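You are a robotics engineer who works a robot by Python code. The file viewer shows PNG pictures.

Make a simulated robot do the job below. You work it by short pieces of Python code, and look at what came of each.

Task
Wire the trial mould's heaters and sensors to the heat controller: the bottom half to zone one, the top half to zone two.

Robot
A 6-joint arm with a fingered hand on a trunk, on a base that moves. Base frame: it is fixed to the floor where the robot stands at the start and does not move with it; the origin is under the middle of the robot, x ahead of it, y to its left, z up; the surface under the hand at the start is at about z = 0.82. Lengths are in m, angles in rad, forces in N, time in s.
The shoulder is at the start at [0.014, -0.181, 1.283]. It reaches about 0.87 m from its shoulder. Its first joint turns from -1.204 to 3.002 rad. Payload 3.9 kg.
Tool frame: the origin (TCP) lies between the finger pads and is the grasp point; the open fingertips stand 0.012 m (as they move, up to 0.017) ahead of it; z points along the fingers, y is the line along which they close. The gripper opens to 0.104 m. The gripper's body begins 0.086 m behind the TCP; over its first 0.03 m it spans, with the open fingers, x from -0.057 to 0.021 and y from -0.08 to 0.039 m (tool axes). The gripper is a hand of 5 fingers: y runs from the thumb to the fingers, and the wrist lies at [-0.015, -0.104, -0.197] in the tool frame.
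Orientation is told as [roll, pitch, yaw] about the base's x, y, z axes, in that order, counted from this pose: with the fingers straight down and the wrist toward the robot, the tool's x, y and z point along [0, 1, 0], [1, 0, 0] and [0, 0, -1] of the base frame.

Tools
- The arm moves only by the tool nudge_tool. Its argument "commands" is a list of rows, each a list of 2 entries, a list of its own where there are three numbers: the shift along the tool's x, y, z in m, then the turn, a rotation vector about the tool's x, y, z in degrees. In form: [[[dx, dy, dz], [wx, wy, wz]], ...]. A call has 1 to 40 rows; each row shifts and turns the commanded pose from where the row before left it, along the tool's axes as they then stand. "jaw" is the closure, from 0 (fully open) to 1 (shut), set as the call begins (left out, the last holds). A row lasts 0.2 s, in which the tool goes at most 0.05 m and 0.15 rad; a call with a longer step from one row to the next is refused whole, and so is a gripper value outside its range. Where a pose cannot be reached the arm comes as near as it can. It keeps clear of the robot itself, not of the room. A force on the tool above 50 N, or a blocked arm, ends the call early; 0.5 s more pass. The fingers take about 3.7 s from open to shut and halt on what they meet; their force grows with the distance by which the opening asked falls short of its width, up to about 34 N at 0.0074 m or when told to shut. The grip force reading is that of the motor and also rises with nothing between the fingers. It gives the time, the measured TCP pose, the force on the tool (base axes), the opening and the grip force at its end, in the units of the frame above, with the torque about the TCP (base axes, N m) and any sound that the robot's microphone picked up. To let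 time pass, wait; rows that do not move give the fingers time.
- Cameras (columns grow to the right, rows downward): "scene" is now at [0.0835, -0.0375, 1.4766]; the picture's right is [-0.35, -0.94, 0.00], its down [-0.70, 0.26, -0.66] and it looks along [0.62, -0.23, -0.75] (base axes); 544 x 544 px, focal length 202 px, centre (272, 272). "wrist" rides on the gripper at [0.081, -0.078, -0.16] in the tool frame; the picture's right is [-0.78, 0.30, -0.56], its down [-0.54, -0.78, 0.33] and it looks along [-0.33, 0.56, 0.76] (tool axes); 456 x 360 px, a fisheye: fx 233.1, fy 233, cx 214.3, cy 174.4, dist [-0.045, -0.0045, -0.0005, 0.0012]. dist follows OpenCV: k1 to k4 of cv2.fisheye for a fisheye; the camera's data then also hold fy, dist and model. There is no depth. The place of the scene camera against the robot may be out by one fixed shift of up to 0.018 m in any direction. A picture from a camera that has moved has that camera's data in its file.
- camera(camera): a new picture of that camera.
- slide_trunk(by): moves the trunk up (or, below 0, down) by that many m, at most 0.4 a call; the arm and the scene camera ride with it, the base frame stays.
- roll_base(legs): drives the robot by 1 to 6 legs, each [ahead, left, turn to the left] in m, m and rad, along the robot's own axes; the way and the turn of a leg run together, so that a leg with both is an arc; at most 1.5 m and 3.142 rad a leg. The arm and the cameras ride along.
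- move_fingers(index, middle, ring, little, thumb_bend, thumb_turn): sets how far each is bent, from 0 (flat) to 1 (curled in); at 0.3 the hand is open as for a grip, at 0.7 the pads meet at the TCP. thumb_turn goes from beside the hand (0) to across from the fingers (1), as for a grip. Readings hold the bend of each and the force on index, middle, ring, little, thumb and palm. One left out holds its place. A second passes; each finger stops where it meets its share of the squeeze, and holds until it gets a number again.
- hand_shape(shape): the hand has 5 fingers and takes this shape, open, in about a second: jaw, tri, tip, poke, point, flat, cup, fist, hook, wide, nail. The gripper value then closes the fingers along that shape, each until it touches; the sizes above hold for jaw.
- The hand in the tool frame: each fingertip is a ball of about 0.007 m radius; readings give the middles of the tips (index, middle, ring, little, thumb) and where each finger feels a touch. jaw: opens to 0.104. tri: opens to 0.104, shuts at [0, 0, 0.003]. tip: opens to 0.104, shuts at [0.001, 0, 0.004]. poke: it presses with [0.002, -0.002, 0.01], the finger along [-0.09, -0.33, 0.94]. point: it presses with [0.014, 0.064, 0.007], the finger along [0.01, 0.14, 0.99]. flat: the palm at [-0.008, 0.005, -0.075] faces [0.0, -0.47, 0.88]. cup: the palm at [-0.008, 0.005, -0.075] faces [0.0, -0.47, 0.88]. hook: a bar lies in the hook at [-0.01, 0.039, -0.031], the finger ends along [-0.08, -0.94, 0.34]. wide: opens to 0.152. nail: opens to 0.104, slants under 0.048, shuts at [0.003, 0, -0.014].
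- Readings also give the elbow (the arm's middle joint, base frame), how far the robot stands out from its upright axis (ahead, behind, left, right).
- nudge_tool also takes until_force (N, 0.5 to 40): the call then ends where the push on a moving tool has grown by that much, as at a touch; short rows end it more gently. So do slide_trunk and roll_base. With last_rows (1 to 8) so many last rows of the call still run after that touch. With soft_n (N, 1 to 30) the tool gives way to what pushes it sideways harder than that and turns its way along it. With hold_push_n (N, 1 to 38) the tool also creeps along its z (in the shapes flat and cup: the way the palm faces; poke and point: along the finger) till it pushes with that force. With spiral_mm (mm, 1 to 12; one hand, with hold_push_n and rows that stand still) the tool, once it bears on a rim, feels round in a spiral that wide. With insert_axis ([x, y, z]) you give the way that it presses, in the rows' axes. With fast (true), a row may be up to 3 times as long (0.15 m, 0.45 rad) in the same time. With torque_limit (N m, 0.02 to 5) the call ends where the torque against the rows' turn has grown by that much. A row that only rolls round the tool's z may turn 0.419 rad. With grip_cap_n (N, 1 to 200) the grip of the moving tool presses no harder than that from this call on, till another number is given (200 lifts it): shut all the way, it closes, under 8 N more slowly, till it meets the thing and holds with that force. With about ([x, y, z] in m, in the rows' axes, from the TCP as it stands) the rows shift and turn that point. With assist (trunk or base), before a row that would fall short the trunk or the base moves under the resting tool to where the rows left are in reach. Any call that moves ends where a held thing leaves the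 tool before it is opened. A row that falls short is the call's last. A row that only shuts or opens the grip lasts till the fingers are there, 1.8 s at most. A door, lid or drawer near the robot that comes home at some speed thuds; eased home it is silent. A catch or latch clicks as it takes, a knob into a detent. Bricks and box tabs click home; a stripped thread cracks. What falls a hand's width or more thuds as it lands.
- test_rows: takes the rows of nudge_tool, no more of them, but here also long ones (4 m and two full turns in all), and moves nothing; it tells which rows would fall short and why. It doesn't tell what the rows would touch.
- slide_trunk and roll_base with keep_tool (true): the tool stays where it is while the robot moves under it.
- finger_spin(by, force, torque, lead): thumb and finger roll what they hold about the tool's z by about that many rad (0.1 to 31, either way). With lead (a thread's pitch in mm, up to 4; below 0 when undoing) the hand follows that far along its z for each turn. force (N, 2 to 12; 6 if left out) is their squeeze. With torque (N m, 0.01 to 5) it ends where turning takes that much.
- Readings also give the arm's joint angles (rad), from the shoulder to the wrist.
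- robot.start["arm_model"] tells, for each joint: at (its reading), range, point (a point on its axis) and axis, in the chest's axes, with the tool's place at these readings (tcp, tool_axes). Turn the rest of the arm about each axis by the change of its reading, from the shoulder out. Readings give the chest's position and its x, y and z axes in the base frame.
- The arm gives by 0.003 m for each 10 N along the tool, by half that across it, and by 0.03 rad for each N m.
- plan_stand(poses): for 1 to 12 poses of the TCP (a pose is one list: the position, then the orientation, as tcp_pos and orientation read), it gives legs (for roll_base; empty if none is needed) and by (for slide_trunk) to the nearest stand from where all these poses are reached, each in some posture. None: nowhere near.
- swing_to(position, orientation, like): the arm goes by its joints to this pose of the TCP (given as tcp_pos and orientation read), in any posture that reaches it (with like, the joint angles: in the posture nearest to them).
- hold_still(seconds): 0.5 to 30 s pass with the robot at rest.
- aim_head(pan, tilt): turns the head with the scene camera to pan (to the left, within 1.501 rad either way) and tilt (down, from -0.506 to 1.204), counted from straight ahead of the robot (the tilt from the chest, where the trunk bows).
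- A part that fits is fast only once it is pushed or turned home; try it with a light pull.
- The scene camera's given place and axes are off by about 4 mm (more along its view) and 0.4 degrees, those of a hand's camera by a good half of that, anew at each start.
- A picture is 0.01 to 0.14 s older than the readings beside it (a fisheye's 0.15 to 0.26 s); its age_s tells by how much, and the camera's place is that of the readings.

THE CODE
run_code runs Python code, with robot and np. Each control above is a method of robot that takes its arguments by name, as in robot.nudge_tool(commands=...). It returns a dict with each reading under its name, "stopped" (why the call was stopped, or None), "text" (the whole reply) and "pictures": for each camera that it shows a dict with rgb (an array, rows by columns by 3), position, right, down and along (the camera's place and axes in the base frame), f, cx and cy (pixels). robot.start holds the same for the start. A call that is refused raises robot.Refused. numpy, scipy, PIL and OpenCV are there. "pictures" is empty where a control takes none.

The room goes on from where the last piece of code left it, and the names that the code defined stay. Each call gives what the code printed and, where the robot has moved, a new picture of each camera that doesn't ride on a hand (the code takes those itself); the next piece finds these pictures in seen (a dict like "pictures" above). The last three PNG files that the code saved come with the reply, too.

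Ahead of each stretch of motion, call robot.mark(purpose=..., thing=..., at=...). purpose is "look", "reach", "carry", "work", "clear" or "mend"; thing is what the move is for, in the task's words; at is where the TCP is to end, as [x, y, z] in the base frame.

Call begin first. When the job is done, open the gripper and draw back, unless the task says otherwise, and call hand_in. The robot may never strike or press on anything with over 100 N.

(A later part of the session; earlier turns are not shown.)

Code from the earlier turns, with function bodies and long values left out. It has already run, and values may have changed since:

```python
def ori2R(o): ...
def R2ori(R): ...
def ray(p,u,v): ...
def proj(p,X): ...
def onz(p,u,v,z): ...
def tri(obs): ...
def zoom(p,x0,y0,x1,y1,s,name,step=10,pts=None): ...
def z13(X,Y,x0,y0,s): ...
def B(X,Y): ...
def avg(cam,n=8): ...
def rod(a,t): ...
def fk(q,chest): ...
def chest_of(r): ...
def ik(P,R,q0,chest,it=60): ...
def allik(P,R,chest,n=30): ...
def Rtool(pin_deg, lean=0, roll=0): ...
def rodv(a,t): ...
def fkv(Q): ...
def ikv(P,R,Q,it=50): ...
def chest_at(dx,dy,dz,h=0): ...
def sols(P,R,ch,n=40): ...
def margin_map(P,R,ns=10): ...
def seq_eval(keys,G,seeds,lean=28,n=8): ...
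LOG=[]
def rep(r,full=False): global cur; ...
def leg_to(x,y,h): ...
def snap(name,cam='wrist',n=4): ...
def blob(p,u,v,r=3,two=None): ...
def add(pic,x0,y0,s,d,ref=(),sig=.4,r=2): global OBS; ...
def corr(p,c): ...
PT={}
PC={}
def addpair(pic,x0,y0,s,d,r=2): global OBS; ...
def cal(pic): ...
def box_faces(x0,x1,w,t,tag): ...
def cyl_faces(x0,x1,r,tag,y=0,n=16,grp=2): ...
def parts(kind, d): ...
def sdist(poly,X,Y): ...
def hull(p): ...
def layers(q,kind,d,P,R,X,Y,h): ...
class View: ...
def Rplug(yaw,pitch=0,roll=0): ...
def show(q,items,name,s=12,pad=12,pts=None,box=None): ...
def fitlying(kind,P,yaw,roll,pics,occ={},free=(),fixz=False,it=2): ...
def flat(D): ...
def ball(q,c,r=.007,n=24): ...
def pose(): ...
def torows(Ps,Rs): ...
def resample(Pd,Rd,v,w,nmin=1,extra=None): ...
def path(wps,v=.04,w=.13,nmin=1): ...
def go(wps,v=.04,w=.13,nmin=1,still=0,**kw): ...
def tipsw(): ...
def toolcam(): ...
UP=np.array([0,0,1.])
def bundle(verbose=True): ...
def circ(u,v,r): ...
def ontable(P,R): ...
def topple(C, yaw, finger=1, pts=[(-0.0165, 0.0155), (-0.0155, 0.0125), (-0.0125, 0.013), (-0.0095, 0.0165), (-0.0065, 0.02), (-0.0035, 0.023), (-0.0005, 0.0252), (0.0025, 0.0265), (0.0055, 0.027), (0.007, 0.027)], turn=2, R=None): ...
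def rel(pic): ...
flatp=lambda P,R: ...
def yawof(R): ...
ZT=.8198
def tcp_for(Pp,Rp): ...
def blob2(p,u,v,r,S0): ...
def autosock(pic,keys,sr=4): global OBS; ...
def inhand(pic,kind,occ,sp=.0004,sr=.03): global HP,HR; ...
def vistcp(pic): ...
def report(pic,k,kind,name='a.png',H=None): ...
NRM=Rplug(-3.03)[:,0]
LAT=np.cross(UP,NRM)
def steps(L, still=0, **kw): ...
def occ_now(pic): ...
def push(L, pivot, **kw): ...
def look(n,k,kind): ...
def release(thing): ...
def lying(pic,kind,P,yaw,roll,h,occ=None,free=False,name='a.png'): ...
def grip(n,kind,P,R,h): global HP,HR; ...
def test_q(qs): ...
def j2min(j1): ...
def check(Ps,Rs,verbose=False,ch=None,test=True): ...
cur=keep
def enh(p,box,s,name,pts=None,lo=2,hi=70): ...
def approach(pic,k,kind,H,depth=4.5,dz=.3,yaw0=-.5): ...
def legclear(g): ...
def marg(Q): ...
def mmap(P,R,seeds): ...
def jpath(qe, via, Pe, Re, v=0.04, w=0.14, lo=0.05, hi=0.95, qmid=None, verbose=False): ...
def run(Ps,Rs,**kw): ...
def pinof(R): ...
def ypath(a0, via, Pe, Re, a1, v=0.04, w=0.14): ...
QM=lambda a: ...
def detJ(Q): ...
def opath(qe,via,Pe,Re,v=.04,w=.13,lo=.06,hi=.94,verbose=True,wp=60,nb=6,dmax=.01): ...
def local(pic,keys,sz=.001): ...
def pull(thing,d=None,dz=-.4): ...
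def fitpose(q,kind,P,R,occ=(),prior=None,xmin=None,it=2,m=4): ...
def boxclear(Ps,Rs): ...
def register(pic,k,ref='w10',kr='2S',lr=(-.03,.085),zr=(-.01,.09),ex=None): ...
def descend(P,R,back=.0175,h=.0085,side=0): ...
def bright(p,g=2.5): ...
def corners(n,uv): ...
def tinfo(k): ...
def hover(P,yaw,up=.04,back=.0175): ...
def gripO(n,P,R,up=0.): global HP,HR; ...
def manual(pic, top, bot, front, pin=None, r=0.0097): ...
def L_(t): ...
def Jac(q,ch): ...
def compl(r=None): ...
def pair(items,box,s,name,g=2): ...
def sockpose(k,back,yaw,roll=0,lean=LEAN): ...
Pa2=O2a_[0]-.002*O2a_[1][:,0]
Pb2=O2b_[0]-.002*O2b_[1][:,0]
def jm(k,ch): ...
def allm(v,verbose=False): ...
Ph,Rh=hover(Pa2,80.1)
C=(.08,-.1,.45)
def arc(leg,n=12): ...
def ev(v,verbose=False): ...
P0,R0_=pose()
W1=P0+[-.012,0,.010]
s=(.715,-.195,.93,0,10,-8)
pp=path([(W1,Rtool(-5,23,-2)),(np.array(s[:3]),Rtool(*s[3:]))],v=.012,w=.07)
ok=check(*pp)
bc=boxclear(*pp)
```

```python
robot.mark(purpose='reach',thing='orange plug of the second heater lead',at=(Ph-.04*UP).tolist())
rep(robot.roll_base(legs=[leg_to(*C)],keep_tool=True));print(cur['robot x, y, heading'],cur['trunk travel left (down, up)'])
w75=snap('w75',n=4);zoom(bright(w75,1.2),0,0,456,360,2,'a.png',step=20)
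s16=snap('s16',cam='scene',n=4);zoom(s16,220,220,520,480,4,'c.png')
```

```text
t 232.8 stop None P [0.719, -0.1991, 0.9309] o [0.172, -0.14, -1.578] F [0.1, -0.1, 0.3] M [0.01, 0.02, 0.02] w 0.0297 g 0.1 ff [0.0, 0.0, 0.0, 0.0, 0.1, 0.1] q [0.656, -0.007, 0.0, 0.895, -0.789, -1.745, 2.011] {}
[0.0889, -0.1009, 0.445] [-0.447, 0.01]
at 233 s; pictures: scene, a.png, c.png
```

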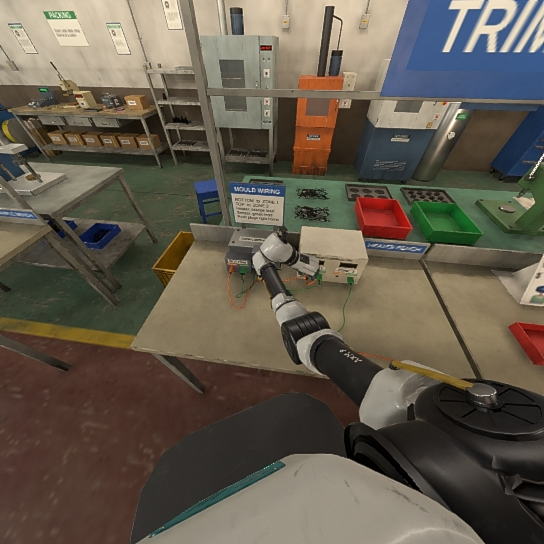

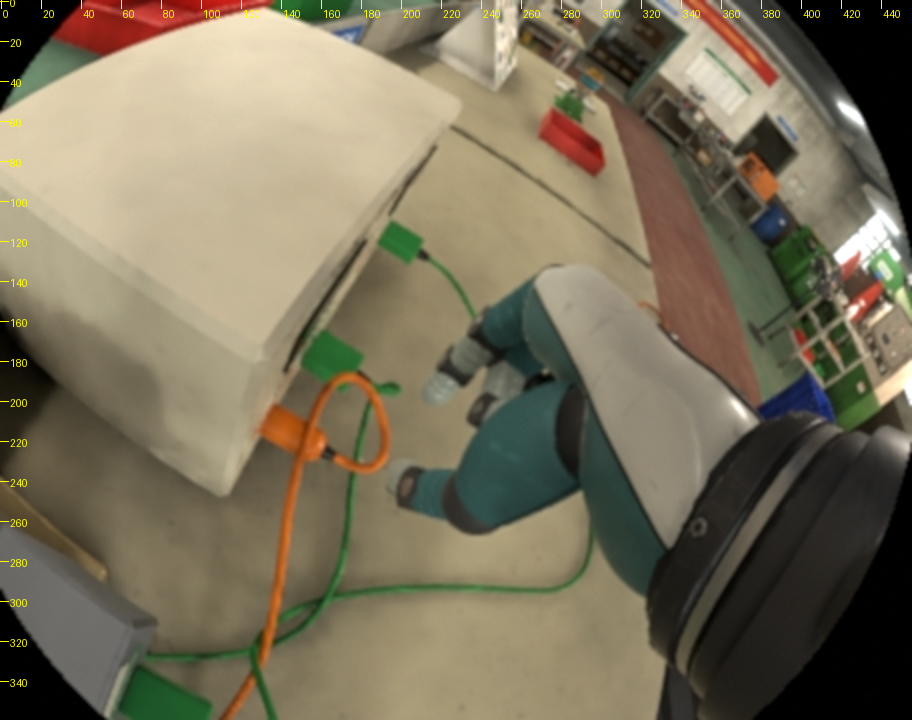

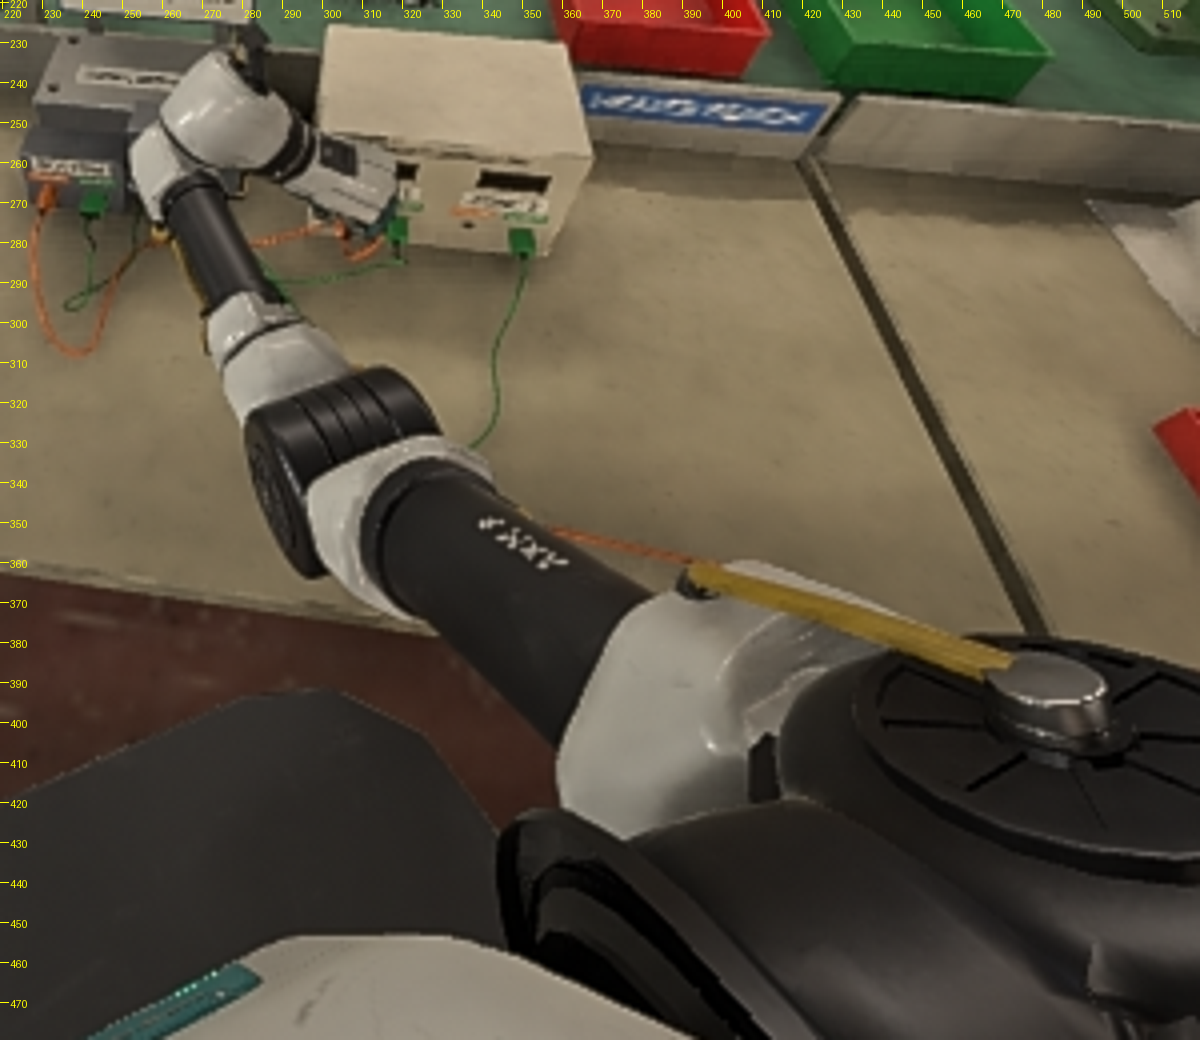

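```python
Ph,Rh=hover(Pa2,80.1);Ph=Ph+.002*Rh[:,1]
qe,e=ik(Ph,Rh,[-.9,.6,0,2,-.4,-.4,1.7],chest_of(cur));print(qe,e,marg(qe))
pp=opath(qe,[np.array([.58,-.245,.925]),Ph+[.02,.004,.025]],Ph,Rh,dmax=.008);ok=check(*pp);bc=boxclear(*pp)
if ok and bc>40:
    run(*pp,jaw=.75)
    w76=snap('w76',n=6);P,R=lying('w76','O',Pa2,80.1,0,.01);Pb,Rb=lying('w76','O',Pb2,80.9,0,.01,name='c.png')
    zoom(bright(w76,1.5),140,150,290,300,7,'b.png')
```

```text
[-0.797   0.6477  0.      2.082  -0.0841 -0.5257  1.4879] 4.257184032484115e-06 [0.3549]
det ends [-0.0407 -0.006 ] min 0.006 margin 0.14 dev 0.0024
0 [ 0.719 -0.199  0.931] pin -3 -18 roll -8 zmin 0.915 xmax 0.772
1 [ 0.709 -0.202  0.931] pin -2 -18 roll -7 zmin 0.916 xmax 0.762
2 [ 0.689 -0.21   0.93 ] pin 0 -19 roll -6 zmin 0.916 xmax 0.74
3 [ 0.663 -0.218  0.93 ] pin 5 -19 roll -3 zmin 0.917 xmax 0.709
6 [ 0.604 -0.239  0.926] pin 26 -14 roll 7 zmin 0.912 xmax 0.628
9 [ 0.546 -0.257  0.916] pin 46 -8 roll 5 zmin 0.903 xmax 0.575
12 [ 0.501 -0.269  0.898] pin 67 -3 roll 1 zmin 0.887 xmax 0.535
13 [ 0.493 -0.273  0.887] pin 74 -2 roll 1 zmin 0.876 xmax 0.529
14 [ 0.483 -0.272  0.88 ] pin 79 -1 roll 0 zmin 0.869 xmax 0.52
15 [ 0.481 -0.274  0.872] pin 80 0 roll 0 zmin 0.861 xmax 0.518
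rows 15 margins [0.24, 0.23, 0.21, 0.19, 0.16, 0.15, 0.14, 0.16, 0.2, 0.24, 0.31, 0.31, 0.32, 0.36, 0.36, 0.35] err 0.0001 maxdq 0.21 qend [-0.8   0.65  2.08 -0.08 -0.53  1.49]
  test: every row is in reach
box clearance mm [53, 62, 81, 103, 122, 136, 151, 167, 184, 200, 214, 227, 237, 243, 252, 254]
t 236.8 stop None P [0.4819, -0.2756, 0.8692] o [0.491, -0.001, -0.177] F [0.4, 0.4, -0.1] M [0.0, -0.04, 0.01] w 0.025 g 0.0 ff [0.0, 0.0, 0.0, 0.1, 0.0, 0.0] q [-0.791, 0.632, 0.0, 2.093, -0.086, -0.545, 1.473] {"joints allow a turn about the tool's z of": [1.745, -5.76]}
   miss mm [ 0.7 -2.  -2.5] deg [ 0.12 -0.08 -0.24]
fit [ 0.4834 -0.2566  0.8298] ypr [77.8 -0.  -0. ] rms 2.86
fit [ 0.4464 -0.2501  0.8298] ypr [80.2 -0.2 -0. ] rms 3.42
at 237 s; pictures: scene, a.png, c.png, b.png
```

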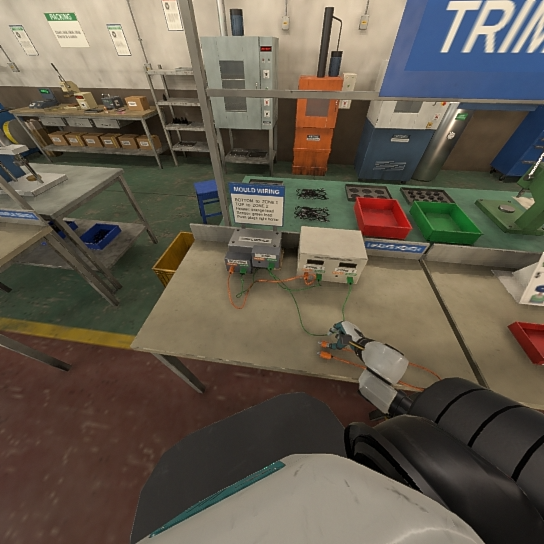

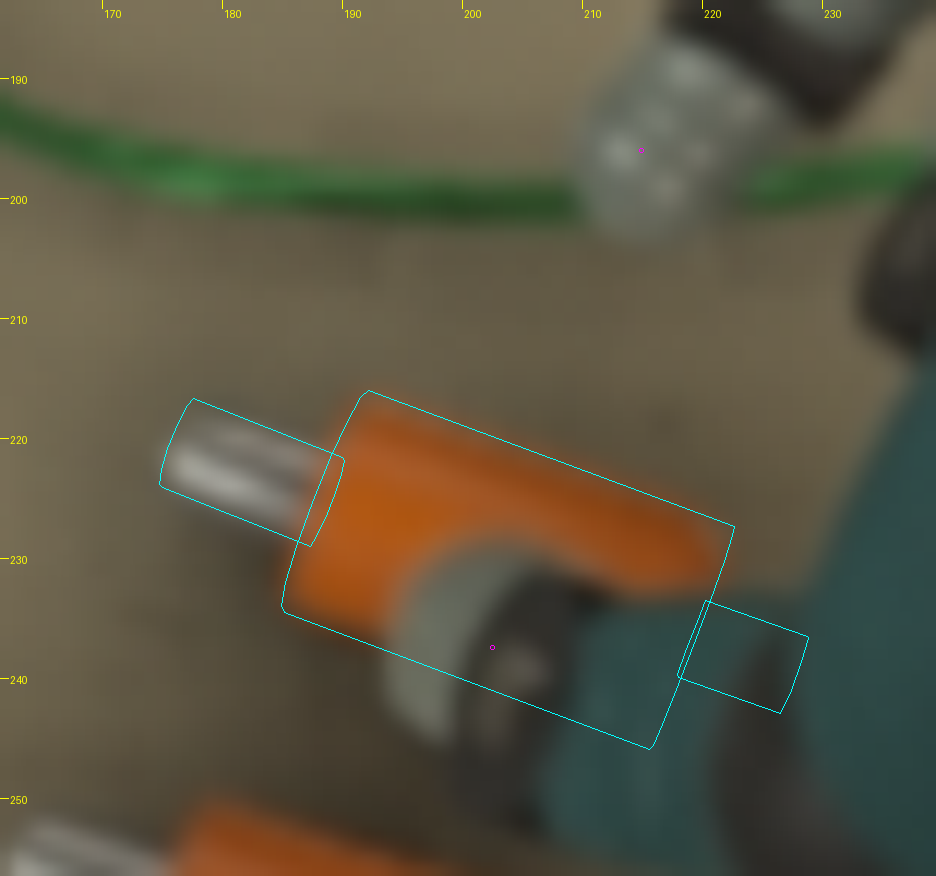

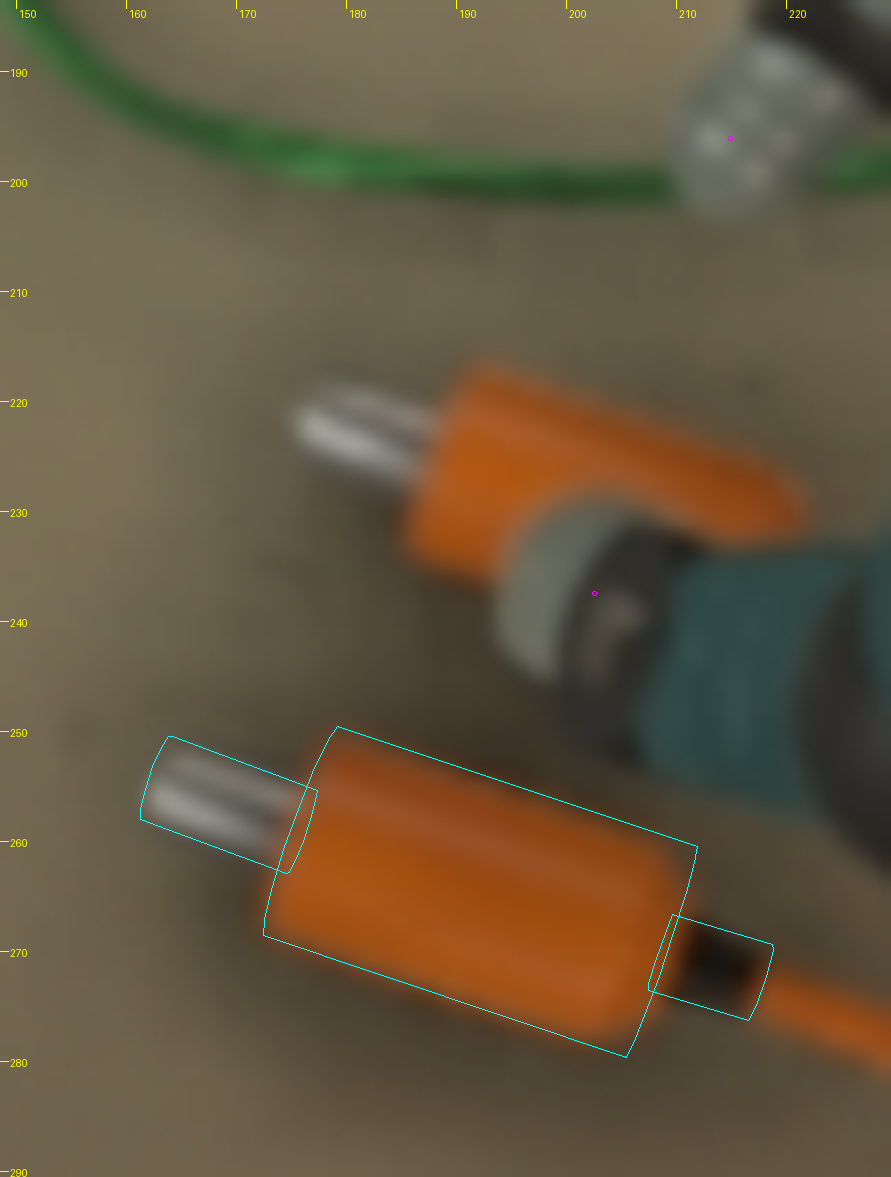

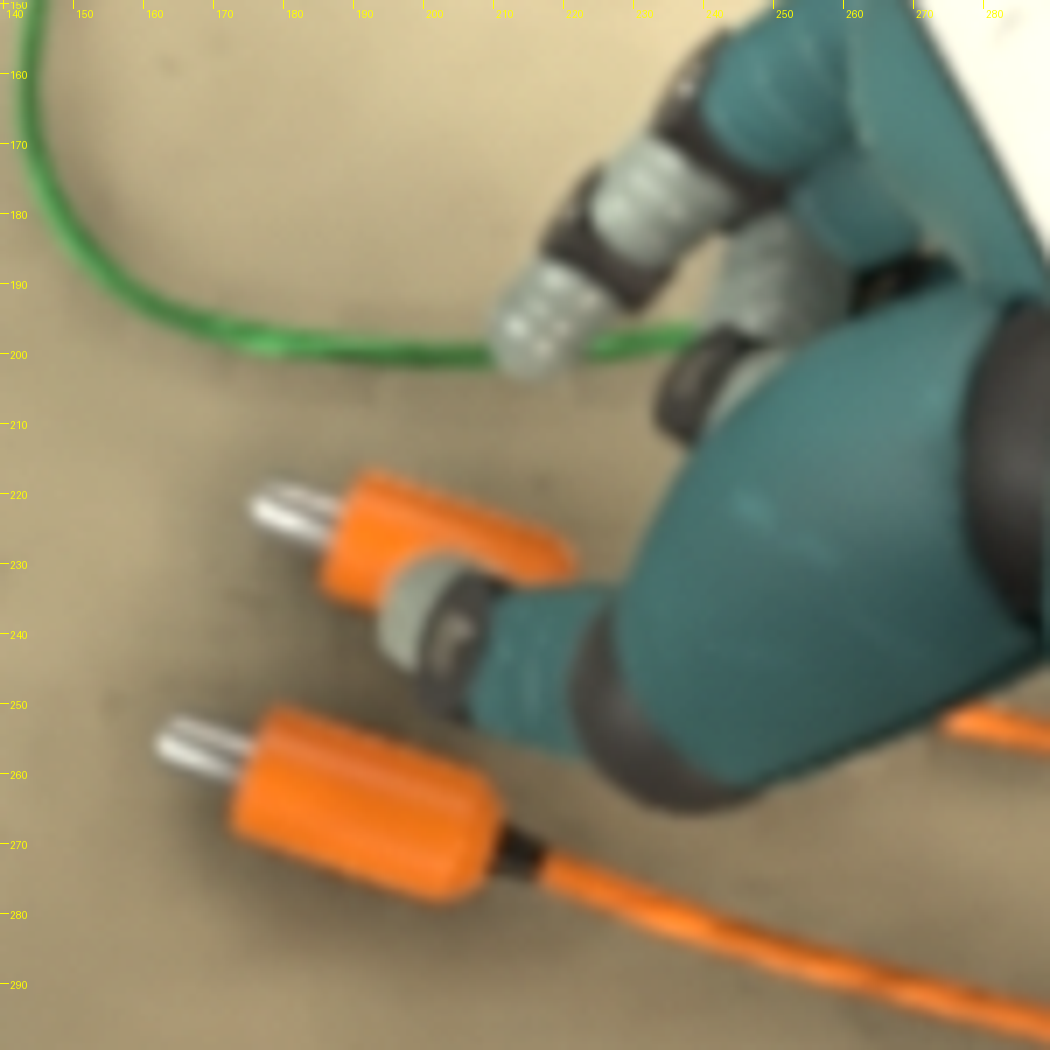

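```python
print([((onz(rel('w76'),*u,ZT+.002)-P)@R*1000).round(1) for u in [(200,200.5),(213,200),(225,198.8)]],((Pb-P)@R*1000).round(1))
descend(P,R,back=.0205,h=.009,side=.0015)
w77=snap('w77');P2,R2=lying('w77','O',P,yawof(R),0,.01,name='a.png');print('tips in plug',((tipsw()-P2)@R2*1000).round(1).tolist())
```

```text
[array([  0.3, -34.8,  -8. ]), array([-12.7, -40.9,  -8. ]), array([-24.7, -47.6,  -8. ])] [-1.6 37.5  0.1]
t 239.2 stop None P [0.4796, -0.2778, 0.8332] o [0.491, -0.003, -0.205] F [-0.3, 0.2, -0.4] M [-0.02, -0.02, 0.0] w 0.025 g 0.1 ff [0.0, 0.0, 0.1, 0.1, 0.1, 0.1] q [-0.724, 0.501, 0.0, 1.981, -0.066, -0.492, 1.344] {"joints allow a turn about the tool's z of": [2.094, -0.349]}
   miss mm [-0.8  0.7  1. ] deg [ 0.09 -0.2   0.49]
[[ 0.4995 -0.279   0.8297]
 [ 0.4588 -0.2723  0.8302]]
fit [ 0.4818 -0.2573  0.8299] ypr [78.2 -0.1 -0. ] rms 3.63
tips in plug [[-17.7, -21.8, -0.2], [-19.4, 19.4, 0.4]]
at 239 s; pictures: scene, a.png
```

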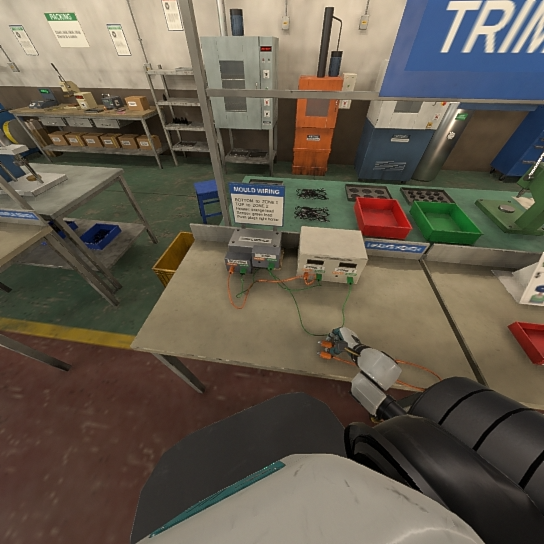

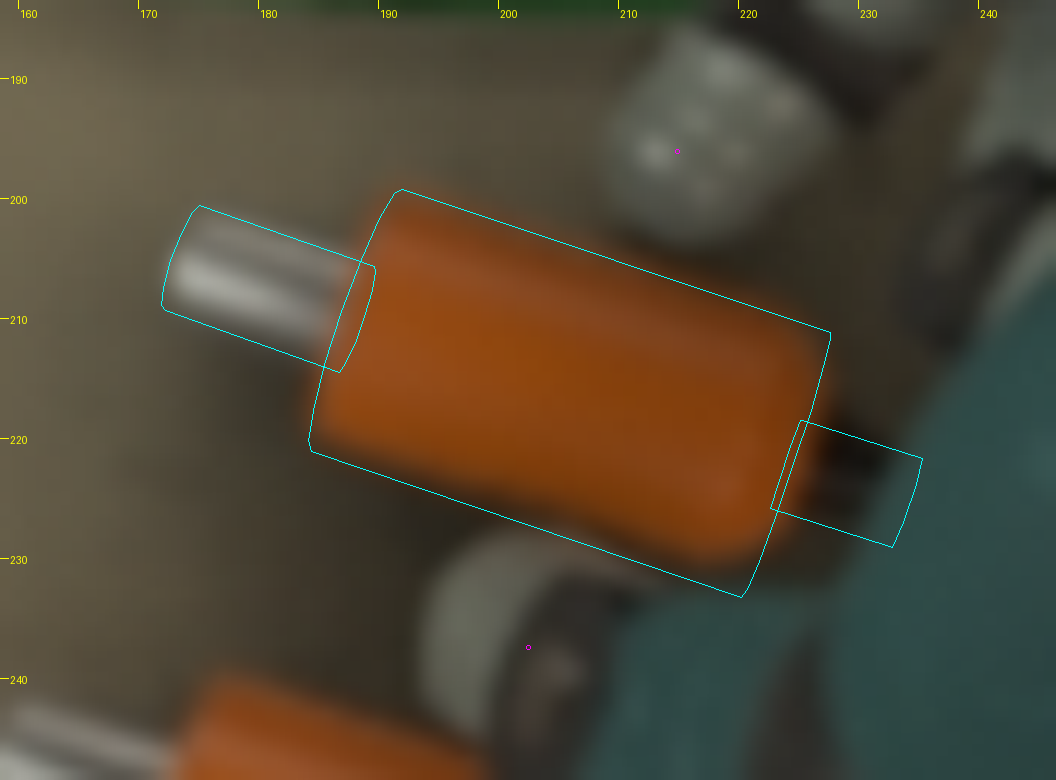

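```python
gripO('w78',P2,R2,0.);tinfo('2H')
Pt,Rt=tcp_for(PT['2H']-.04*NRM,Rplug(-3))
qe,e=ik(Pt,Rt,[.2,.4,0,1.26,-.4,-1.5,2.3],chest_of(cur));print(qe,e,marg(qe))
P0,_=pose()
pp=opath(qe,[P0+[.003,-.002,.03],np.array([.58,-.31,.895]),Pt-.04*NRM+.012*UP],Pt,Rt,dmax=.008,v=.03,w=.1,lo=.1);ok=check(*pp);bc=boxclear(*pp)
held=.008<cur['gripper_width']<.024 and min(cur['finger forces'][0],cur['finger forces'][4])>8
if ok and bc>30 and held:
    robot.mark(purpose='carry',thing='orange heater plug to the ZONE 2 heater socket',at=(Pt+.04*NRM).tolist())
    run(*pp)
    w79=snap('w79',n=8);zoom(w79,0,0,456,360,2,'c.png',step=20)
    autosock('w79',['2H'],sr=6);local('w79',['2H']);H=inhand('w79','O',occ_now('w79'));report('w79','2H','O','a.png',H);report('w79','2H','O','b.png');print(compl().round(2))
```

```text
t 240.7 stop None P [0.4794, -0.2778, 0.8331] o [0.491, -0.002, -0.205] F [-0.5, -1.1, 0.0] M [-0.01, -0.03, -0.01] w 0.0128 g 34.2 ff [30.5, 0.0, 0.1, 0.1, 30.5, 0.0] q [-0.724, 0.499, 0.0, 1.981, -0.066, -0.492, 1.346] {'mean force': [0.02, -0.16, -0.1], 'touch': [[0.0005, 0.0113, 0.0049], None, None, None, [0.0007, -0.0077, 0.0015]], "joints allow a turn about the tool's z of": [2.094, -0.349]}
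   moved [-0.2 -0.  -0.1] tips [0.0004, 0.0156, 0.0039] [-0.0008, -0.0117, 0.0013]
fit [ 0.4836 -0.2579  0.8298] ypr [77.7 -0.1 -0. ] rms 4.23
tips in plug [[-18.0, -15.7, 0.1], [-20.5, 11.6, 1.8]]
[0.0164 0.0001 0.0125]
   tips [[-283.8, 42.3, -34.0], [-311.2, 44.2, -32.3]] touch [[-4.2, 1.2, -0.8], [4.2, 0.8, 0.5]] F [ 0.  -0.2 -0.1] None
[ 0.2786  0.2468  0.      1.1965 -0.5541 -1.3974  2.2414] 1.0001168288976214e-06 [0.3652]
det ends [-0.0081 -0.0388] min 0.0077 margin 0.29 dev 0.0024
0 [ 0.479 -0.278  0.833] pin 78 0 roll 0 zmin 0.822 xmax 0.515
1 [ 0.481 -0.278  0.844] pin 76 -1 roll 0 zmin 0.834 xmax 0.516
2 [ 0.481 -0.279  0.859] pin 73 -1 roll 0 zmin 0.848 xmax 0.515
3 [ 0.488 -0.282  0.869] pin 67 -1 roll 0 zmin 0.858 xmax 0.519
6 [ 0.538 -0.298  0.889] pin 51 -1 roll -2 zmin 0.877 xmax 0.562
9 [ 0.596 -0.315  0.894] pin 35 1 roll -2 zmin 0.883 xmax 0.615
12 [ 0.647 -0.326  0.886] pin 19 2 roll -1 zmin 0.875 xmax 0.661
15 [ 0.695 -0.333  0.874] pin 2 0 roll 0 zmin 0.863 xmax 0.702
16 [ 0.708 -0.333  0.871] pin -1 0 roll 0 zmin 0.861 xmax 0.714
17 [ 0.716 -0.333  0.867] pin -2 0 roll 0 zmin 0.857 xmax 0.723
rows 17 margins [0.33, 0.38, 0.4, 0.42, 0.42, 0.43, 0.43, 0.41, 0.39, 0.37, 0.35, 0.33, 0.31, 0.29, 0.31, 0.33, 0.35, 0.37] err 0.0001 maxdq 0.12 qend [ 0.28  0.25  1.2  -0.55 -1.4   2.24]
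  test: every row is in reach
box clearance mm [256, 255, 256, 251, 240, 225, 207, 189, 173, 156, 141, 125, 110, 95, 82, 69, 58, 50]
t 245.2 stop None P [0.7159, -0.3351, 0.8685] o [0.485, -0.008, -1.618] F [-0.7, 0.0, -0.3] M [-0.01, -0.03, 0.0] w 0.0128 g 34.1 ff [29.5, 0.1, 0.0, 0.0, 29.6, 0.0] q [0.272, 0.243, 0.0, 1.215, -0.564, -1.419, 2.236] {'touch': [[0.0006, 0.0109, 0.0047], None, None, None, [-0.0001, -0.0072, 0.0023]], "joints allow a turn about the tool's z of": [1.047, -1.745]}
   miss mm [-0.2 -2.   1.3] deg [-0.35  0.3  -0.3 ]
2H [ 2.4 -1.7]; 
local shift mm [1.3 2.5 0. ] res [0. 0. 0.]
fit [ 0.7363 -0.3386  0.8662] ypr [-3.9  0.2 -0.4] rms 5.58
 slip mm [ 0.3 -2.4  1.1] deg [ 0.  -0.1 -0.6]
vis-read [ 1.   3.3 -0.8] tip-socket (in,left,up) mm [-25.5  -1.5   1.5] face [-39.   -1.2   1.5] ypr [-0.9  0.2 -0.4]
vis-read [ 1.   3.3 -0.8] tip-socket (in,left,up) mm [-25.8   1.1   0.4] face [-39.3   1.2   0.4] ypr [-0.2  0.3 -0.4]
[[ 0.41  0.13  0.22]
 [ 0.13  0.5  -0.15]
 [ 0.22 -0.15  0.37]]
at 245 s; pictures: scene, c.png, a.png, b.png
```

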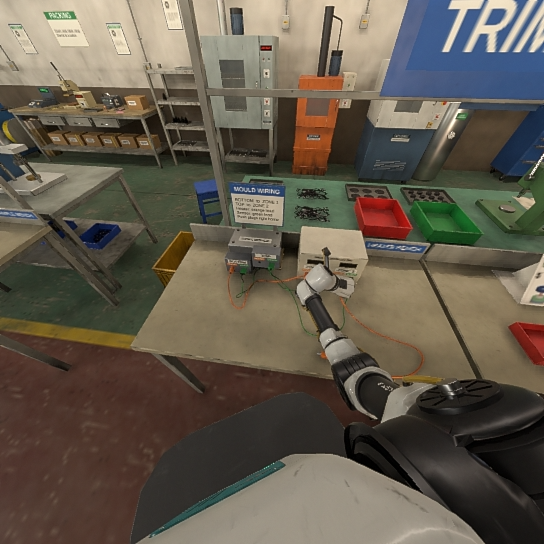

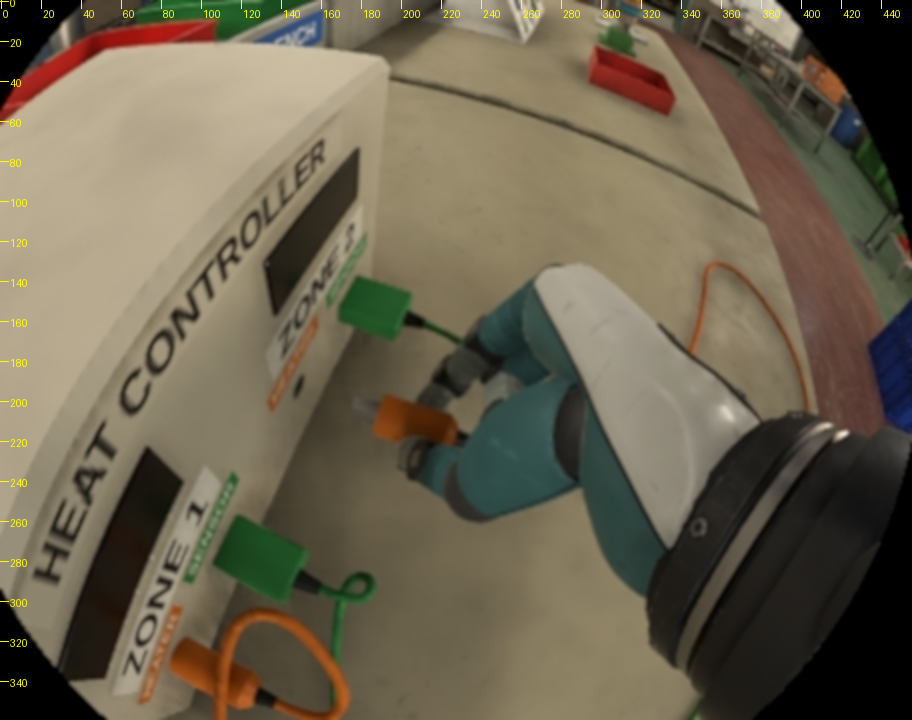

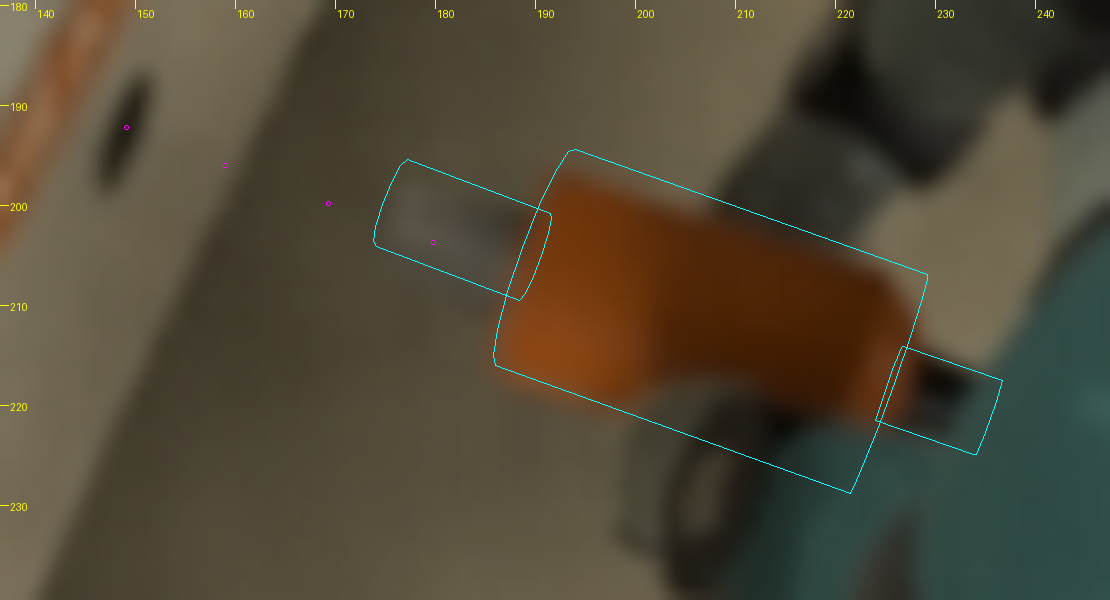

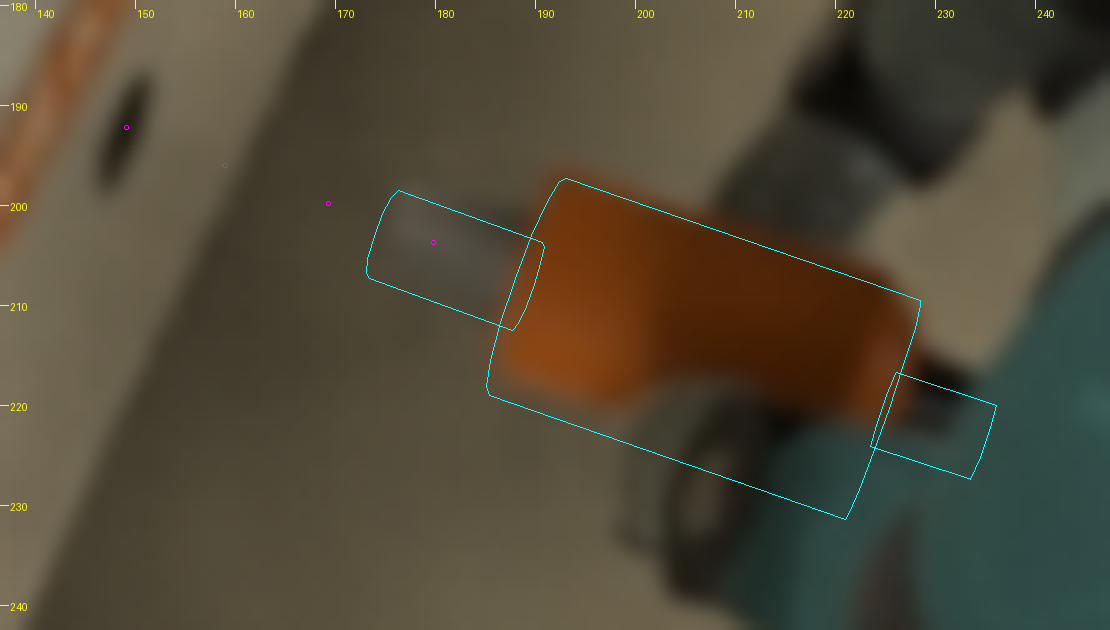

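```python
H=manual('w79',[(193,195.9),(200,198.2),(212,202.2),(223,205.8)],[(187.5,218),(196,220.8)],[(192.4,195.6),(185.7,217.3)],[(230,218.7)])
pc=PC['w79'].copy()
try:
    register('w79','2S',ref='w10',kr='2S',lr=(-.03,.085),zr=(.012,.09));report('w79','2H','O','b.png',H)
    autosock('w79',['2H'],sr=3)
except Exception as e: print(e)
pcr=PC['w79'].copy();PC['w79']=pc
report('w79','2H','O','a.png',H)
```

```text
slip [ 0.7 -1.3] 2.4 res [-0.3 -0.2  0.1  0.3  0.2  0.3 -0.3  0.  -0. ]
register rot [-3.1  2.  -2.4] shift [ 2.3  0.8 -1.1] rms 0.35
vis-read [ 1.3  2.  -2. ] tip-socket (in,left,up) mm [-24.7  -0.9  -1. ] face [-38.2  -1.4  -0.9] ypr [ 2.2  0.5 -0.3]
2H [ 0.3 -0.5]; 
vis-read [ 1.   3.3 -0.8] tip-socket (in,left,up) mm [-25.1   0.4   0.4] face [-38.6  -0.1   0.4] ypr [ 2.2  0.3 -0.4]
at 245 s; pictures: b.png, a.png
```

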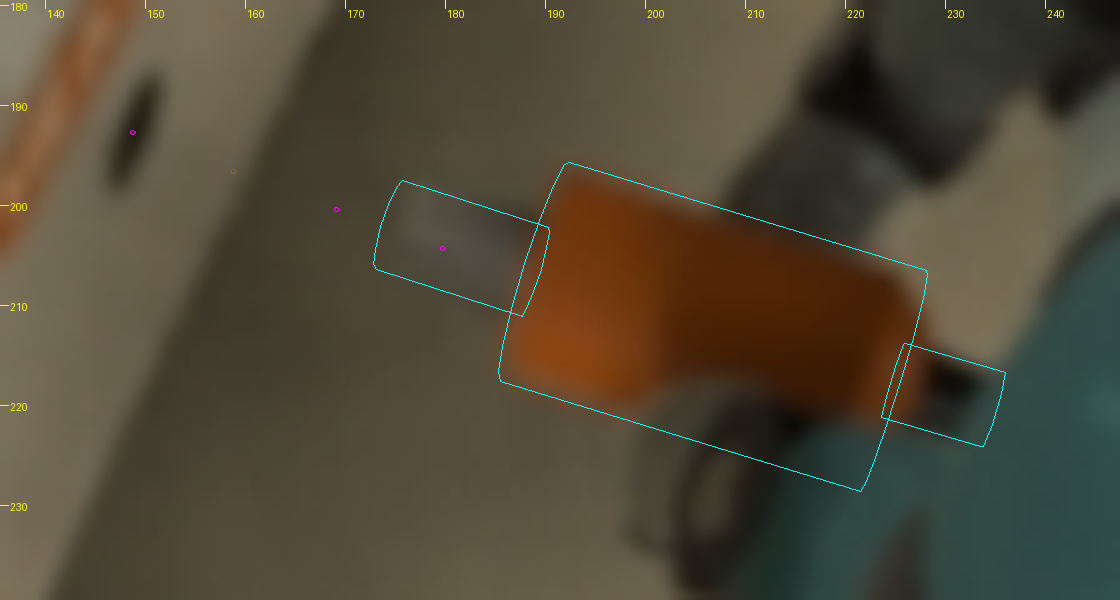

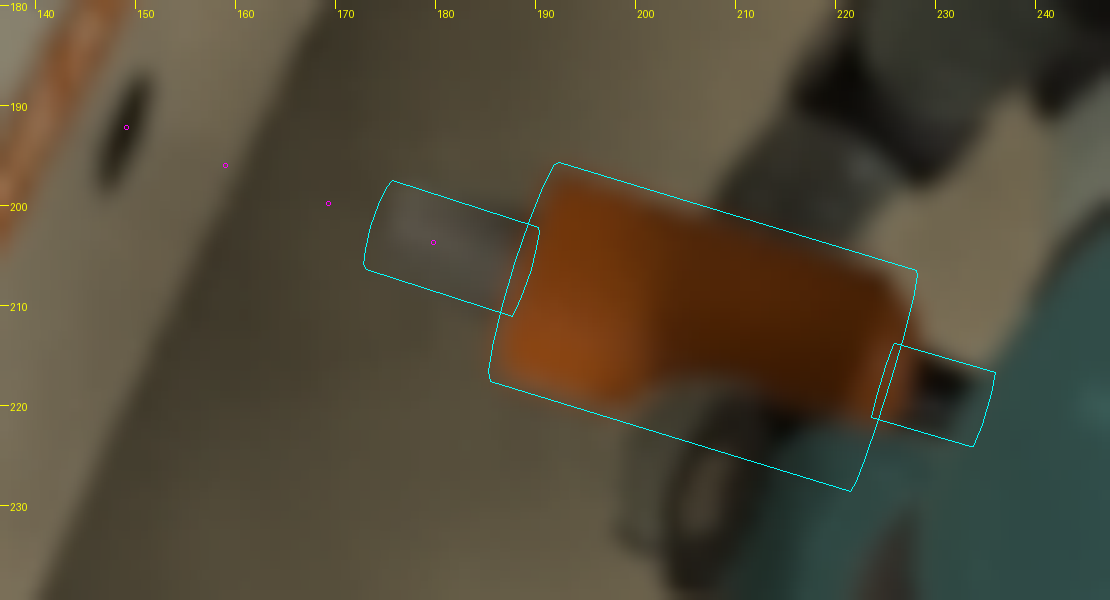

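```python
H=(H[0]+H[1]@np.array([-.0005,-.0004,0]),H[1])
robot.mark(purpose='work',thing='push the heater plug home in the ZONE 2 heater socket',at=(pose()[0]+.042*NRM).tolist())
approach('w79','2H','O',H,dz=.9,yaw0=-1.5);tinfo('2H')
w80=snap('w80',n=6);zoom(bright(w80,2),150,170,250,250,11,'b.png')
```

```text
t 247.4 stop None P [0.744, -0.3321, 0.8681] o [0.484, -0.005, -1.686] F [-4.7, 1.1, 0.8] M [0.03, 0.02, 0.01] w 0.0128 g 34.7 ff [29.7, 0.1, 0.0, 0.0, 29.9, 0.0] q [0.408, 0.237, 0.0, 1.018, -0.581, -1.396, 2.299] {'touch': [[-0.0003, 0.0126, 0.004], None, None, None, [-0.0003, -0.0071, 0.0023]], "joints allow a turn about the tool's z of": [1.047, -1.745]}
   planned [30.2  2.2  0.4] moved [27.9  4.5 -0.4]
   tips [[-32.0, -12.5, 1.2], [-30.2, 13.4, 2.2]] touch [[0.3, 2.1, -0.6], [-1.1, -4.0, -0.2]] F [-4.8  0.9  0.8] None
at 247 s; pictures: scene, b.png
```

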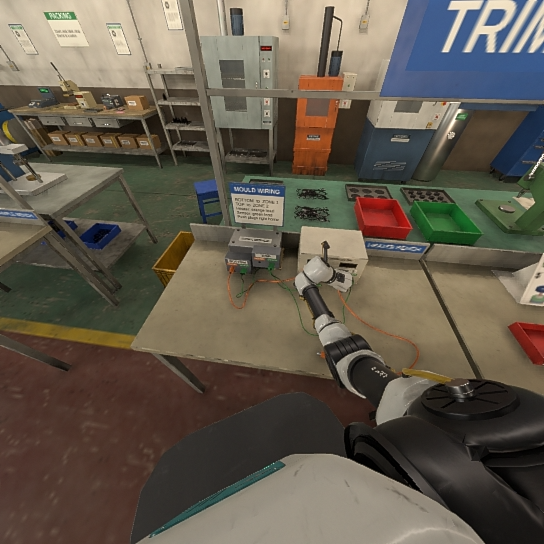

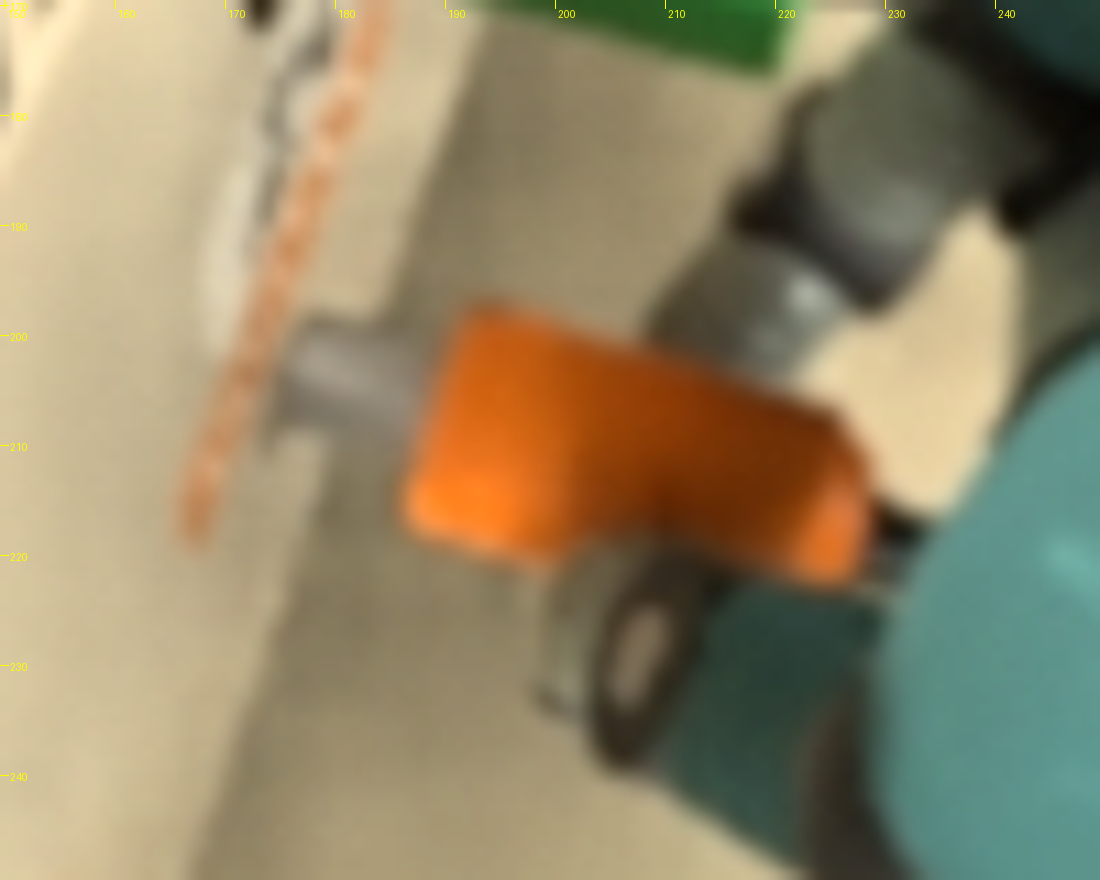

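```python
w80=snap('w80',n=14);PC['w80']=pcr.copy();PC['w79']=pcr.copy()
register('w80','2S',ref='w79',kr='2S',lr=(-.03,.085),zr=(.012,.09))
H2=manual('w80',[(193,196.3),(200,198.6),(212,202.6),(223,206)],[(187.5,218.6),(196,221.2)],[(192.7,196.2),(186,218)],[(178,203.4),(230,219)])
report('w80','2H','O','b.png',H2)
zoom(bright(w80,1.8),160,188,200,222,28,'a.png',step=5,pts=proj(cal('w80'),np.array([PT['2H']+.0047*(np.cos(t)*LAT+np.sin(t)*UP) for t in np.linspace(0,6.28,17)])))
zoom(bright(w79,1.8),135,178,195,222,19,'c.png',step=5,pts=proj(cal('w79'),np.array([PT['2H']+.0047*(np.cos(t)*LAT+np.sin(t)*UP) for t in np.linspace(0,6.28,17)])))
```

```text
register rot [ 2.6 -3.2  1. ] shift [ 1.5 -2.6 -4.9] rms 0.51
slip [ 0.3 -1. ] 2.5 res [-0.3 -0.2  0.1  0.2  0.3  0.3 -0.2 -0.3  0.  -0. ]
vis-read [ 1.2 -4.4 -5.3] tip-socket (in,left,up) mm [ 2.9 -4.7 -4.5] face [-10.6  -4.3  -4.5] ypr [-1.6  0.1 -0.3]
at 247 s; pictures: b.png, a.png, c.png
```

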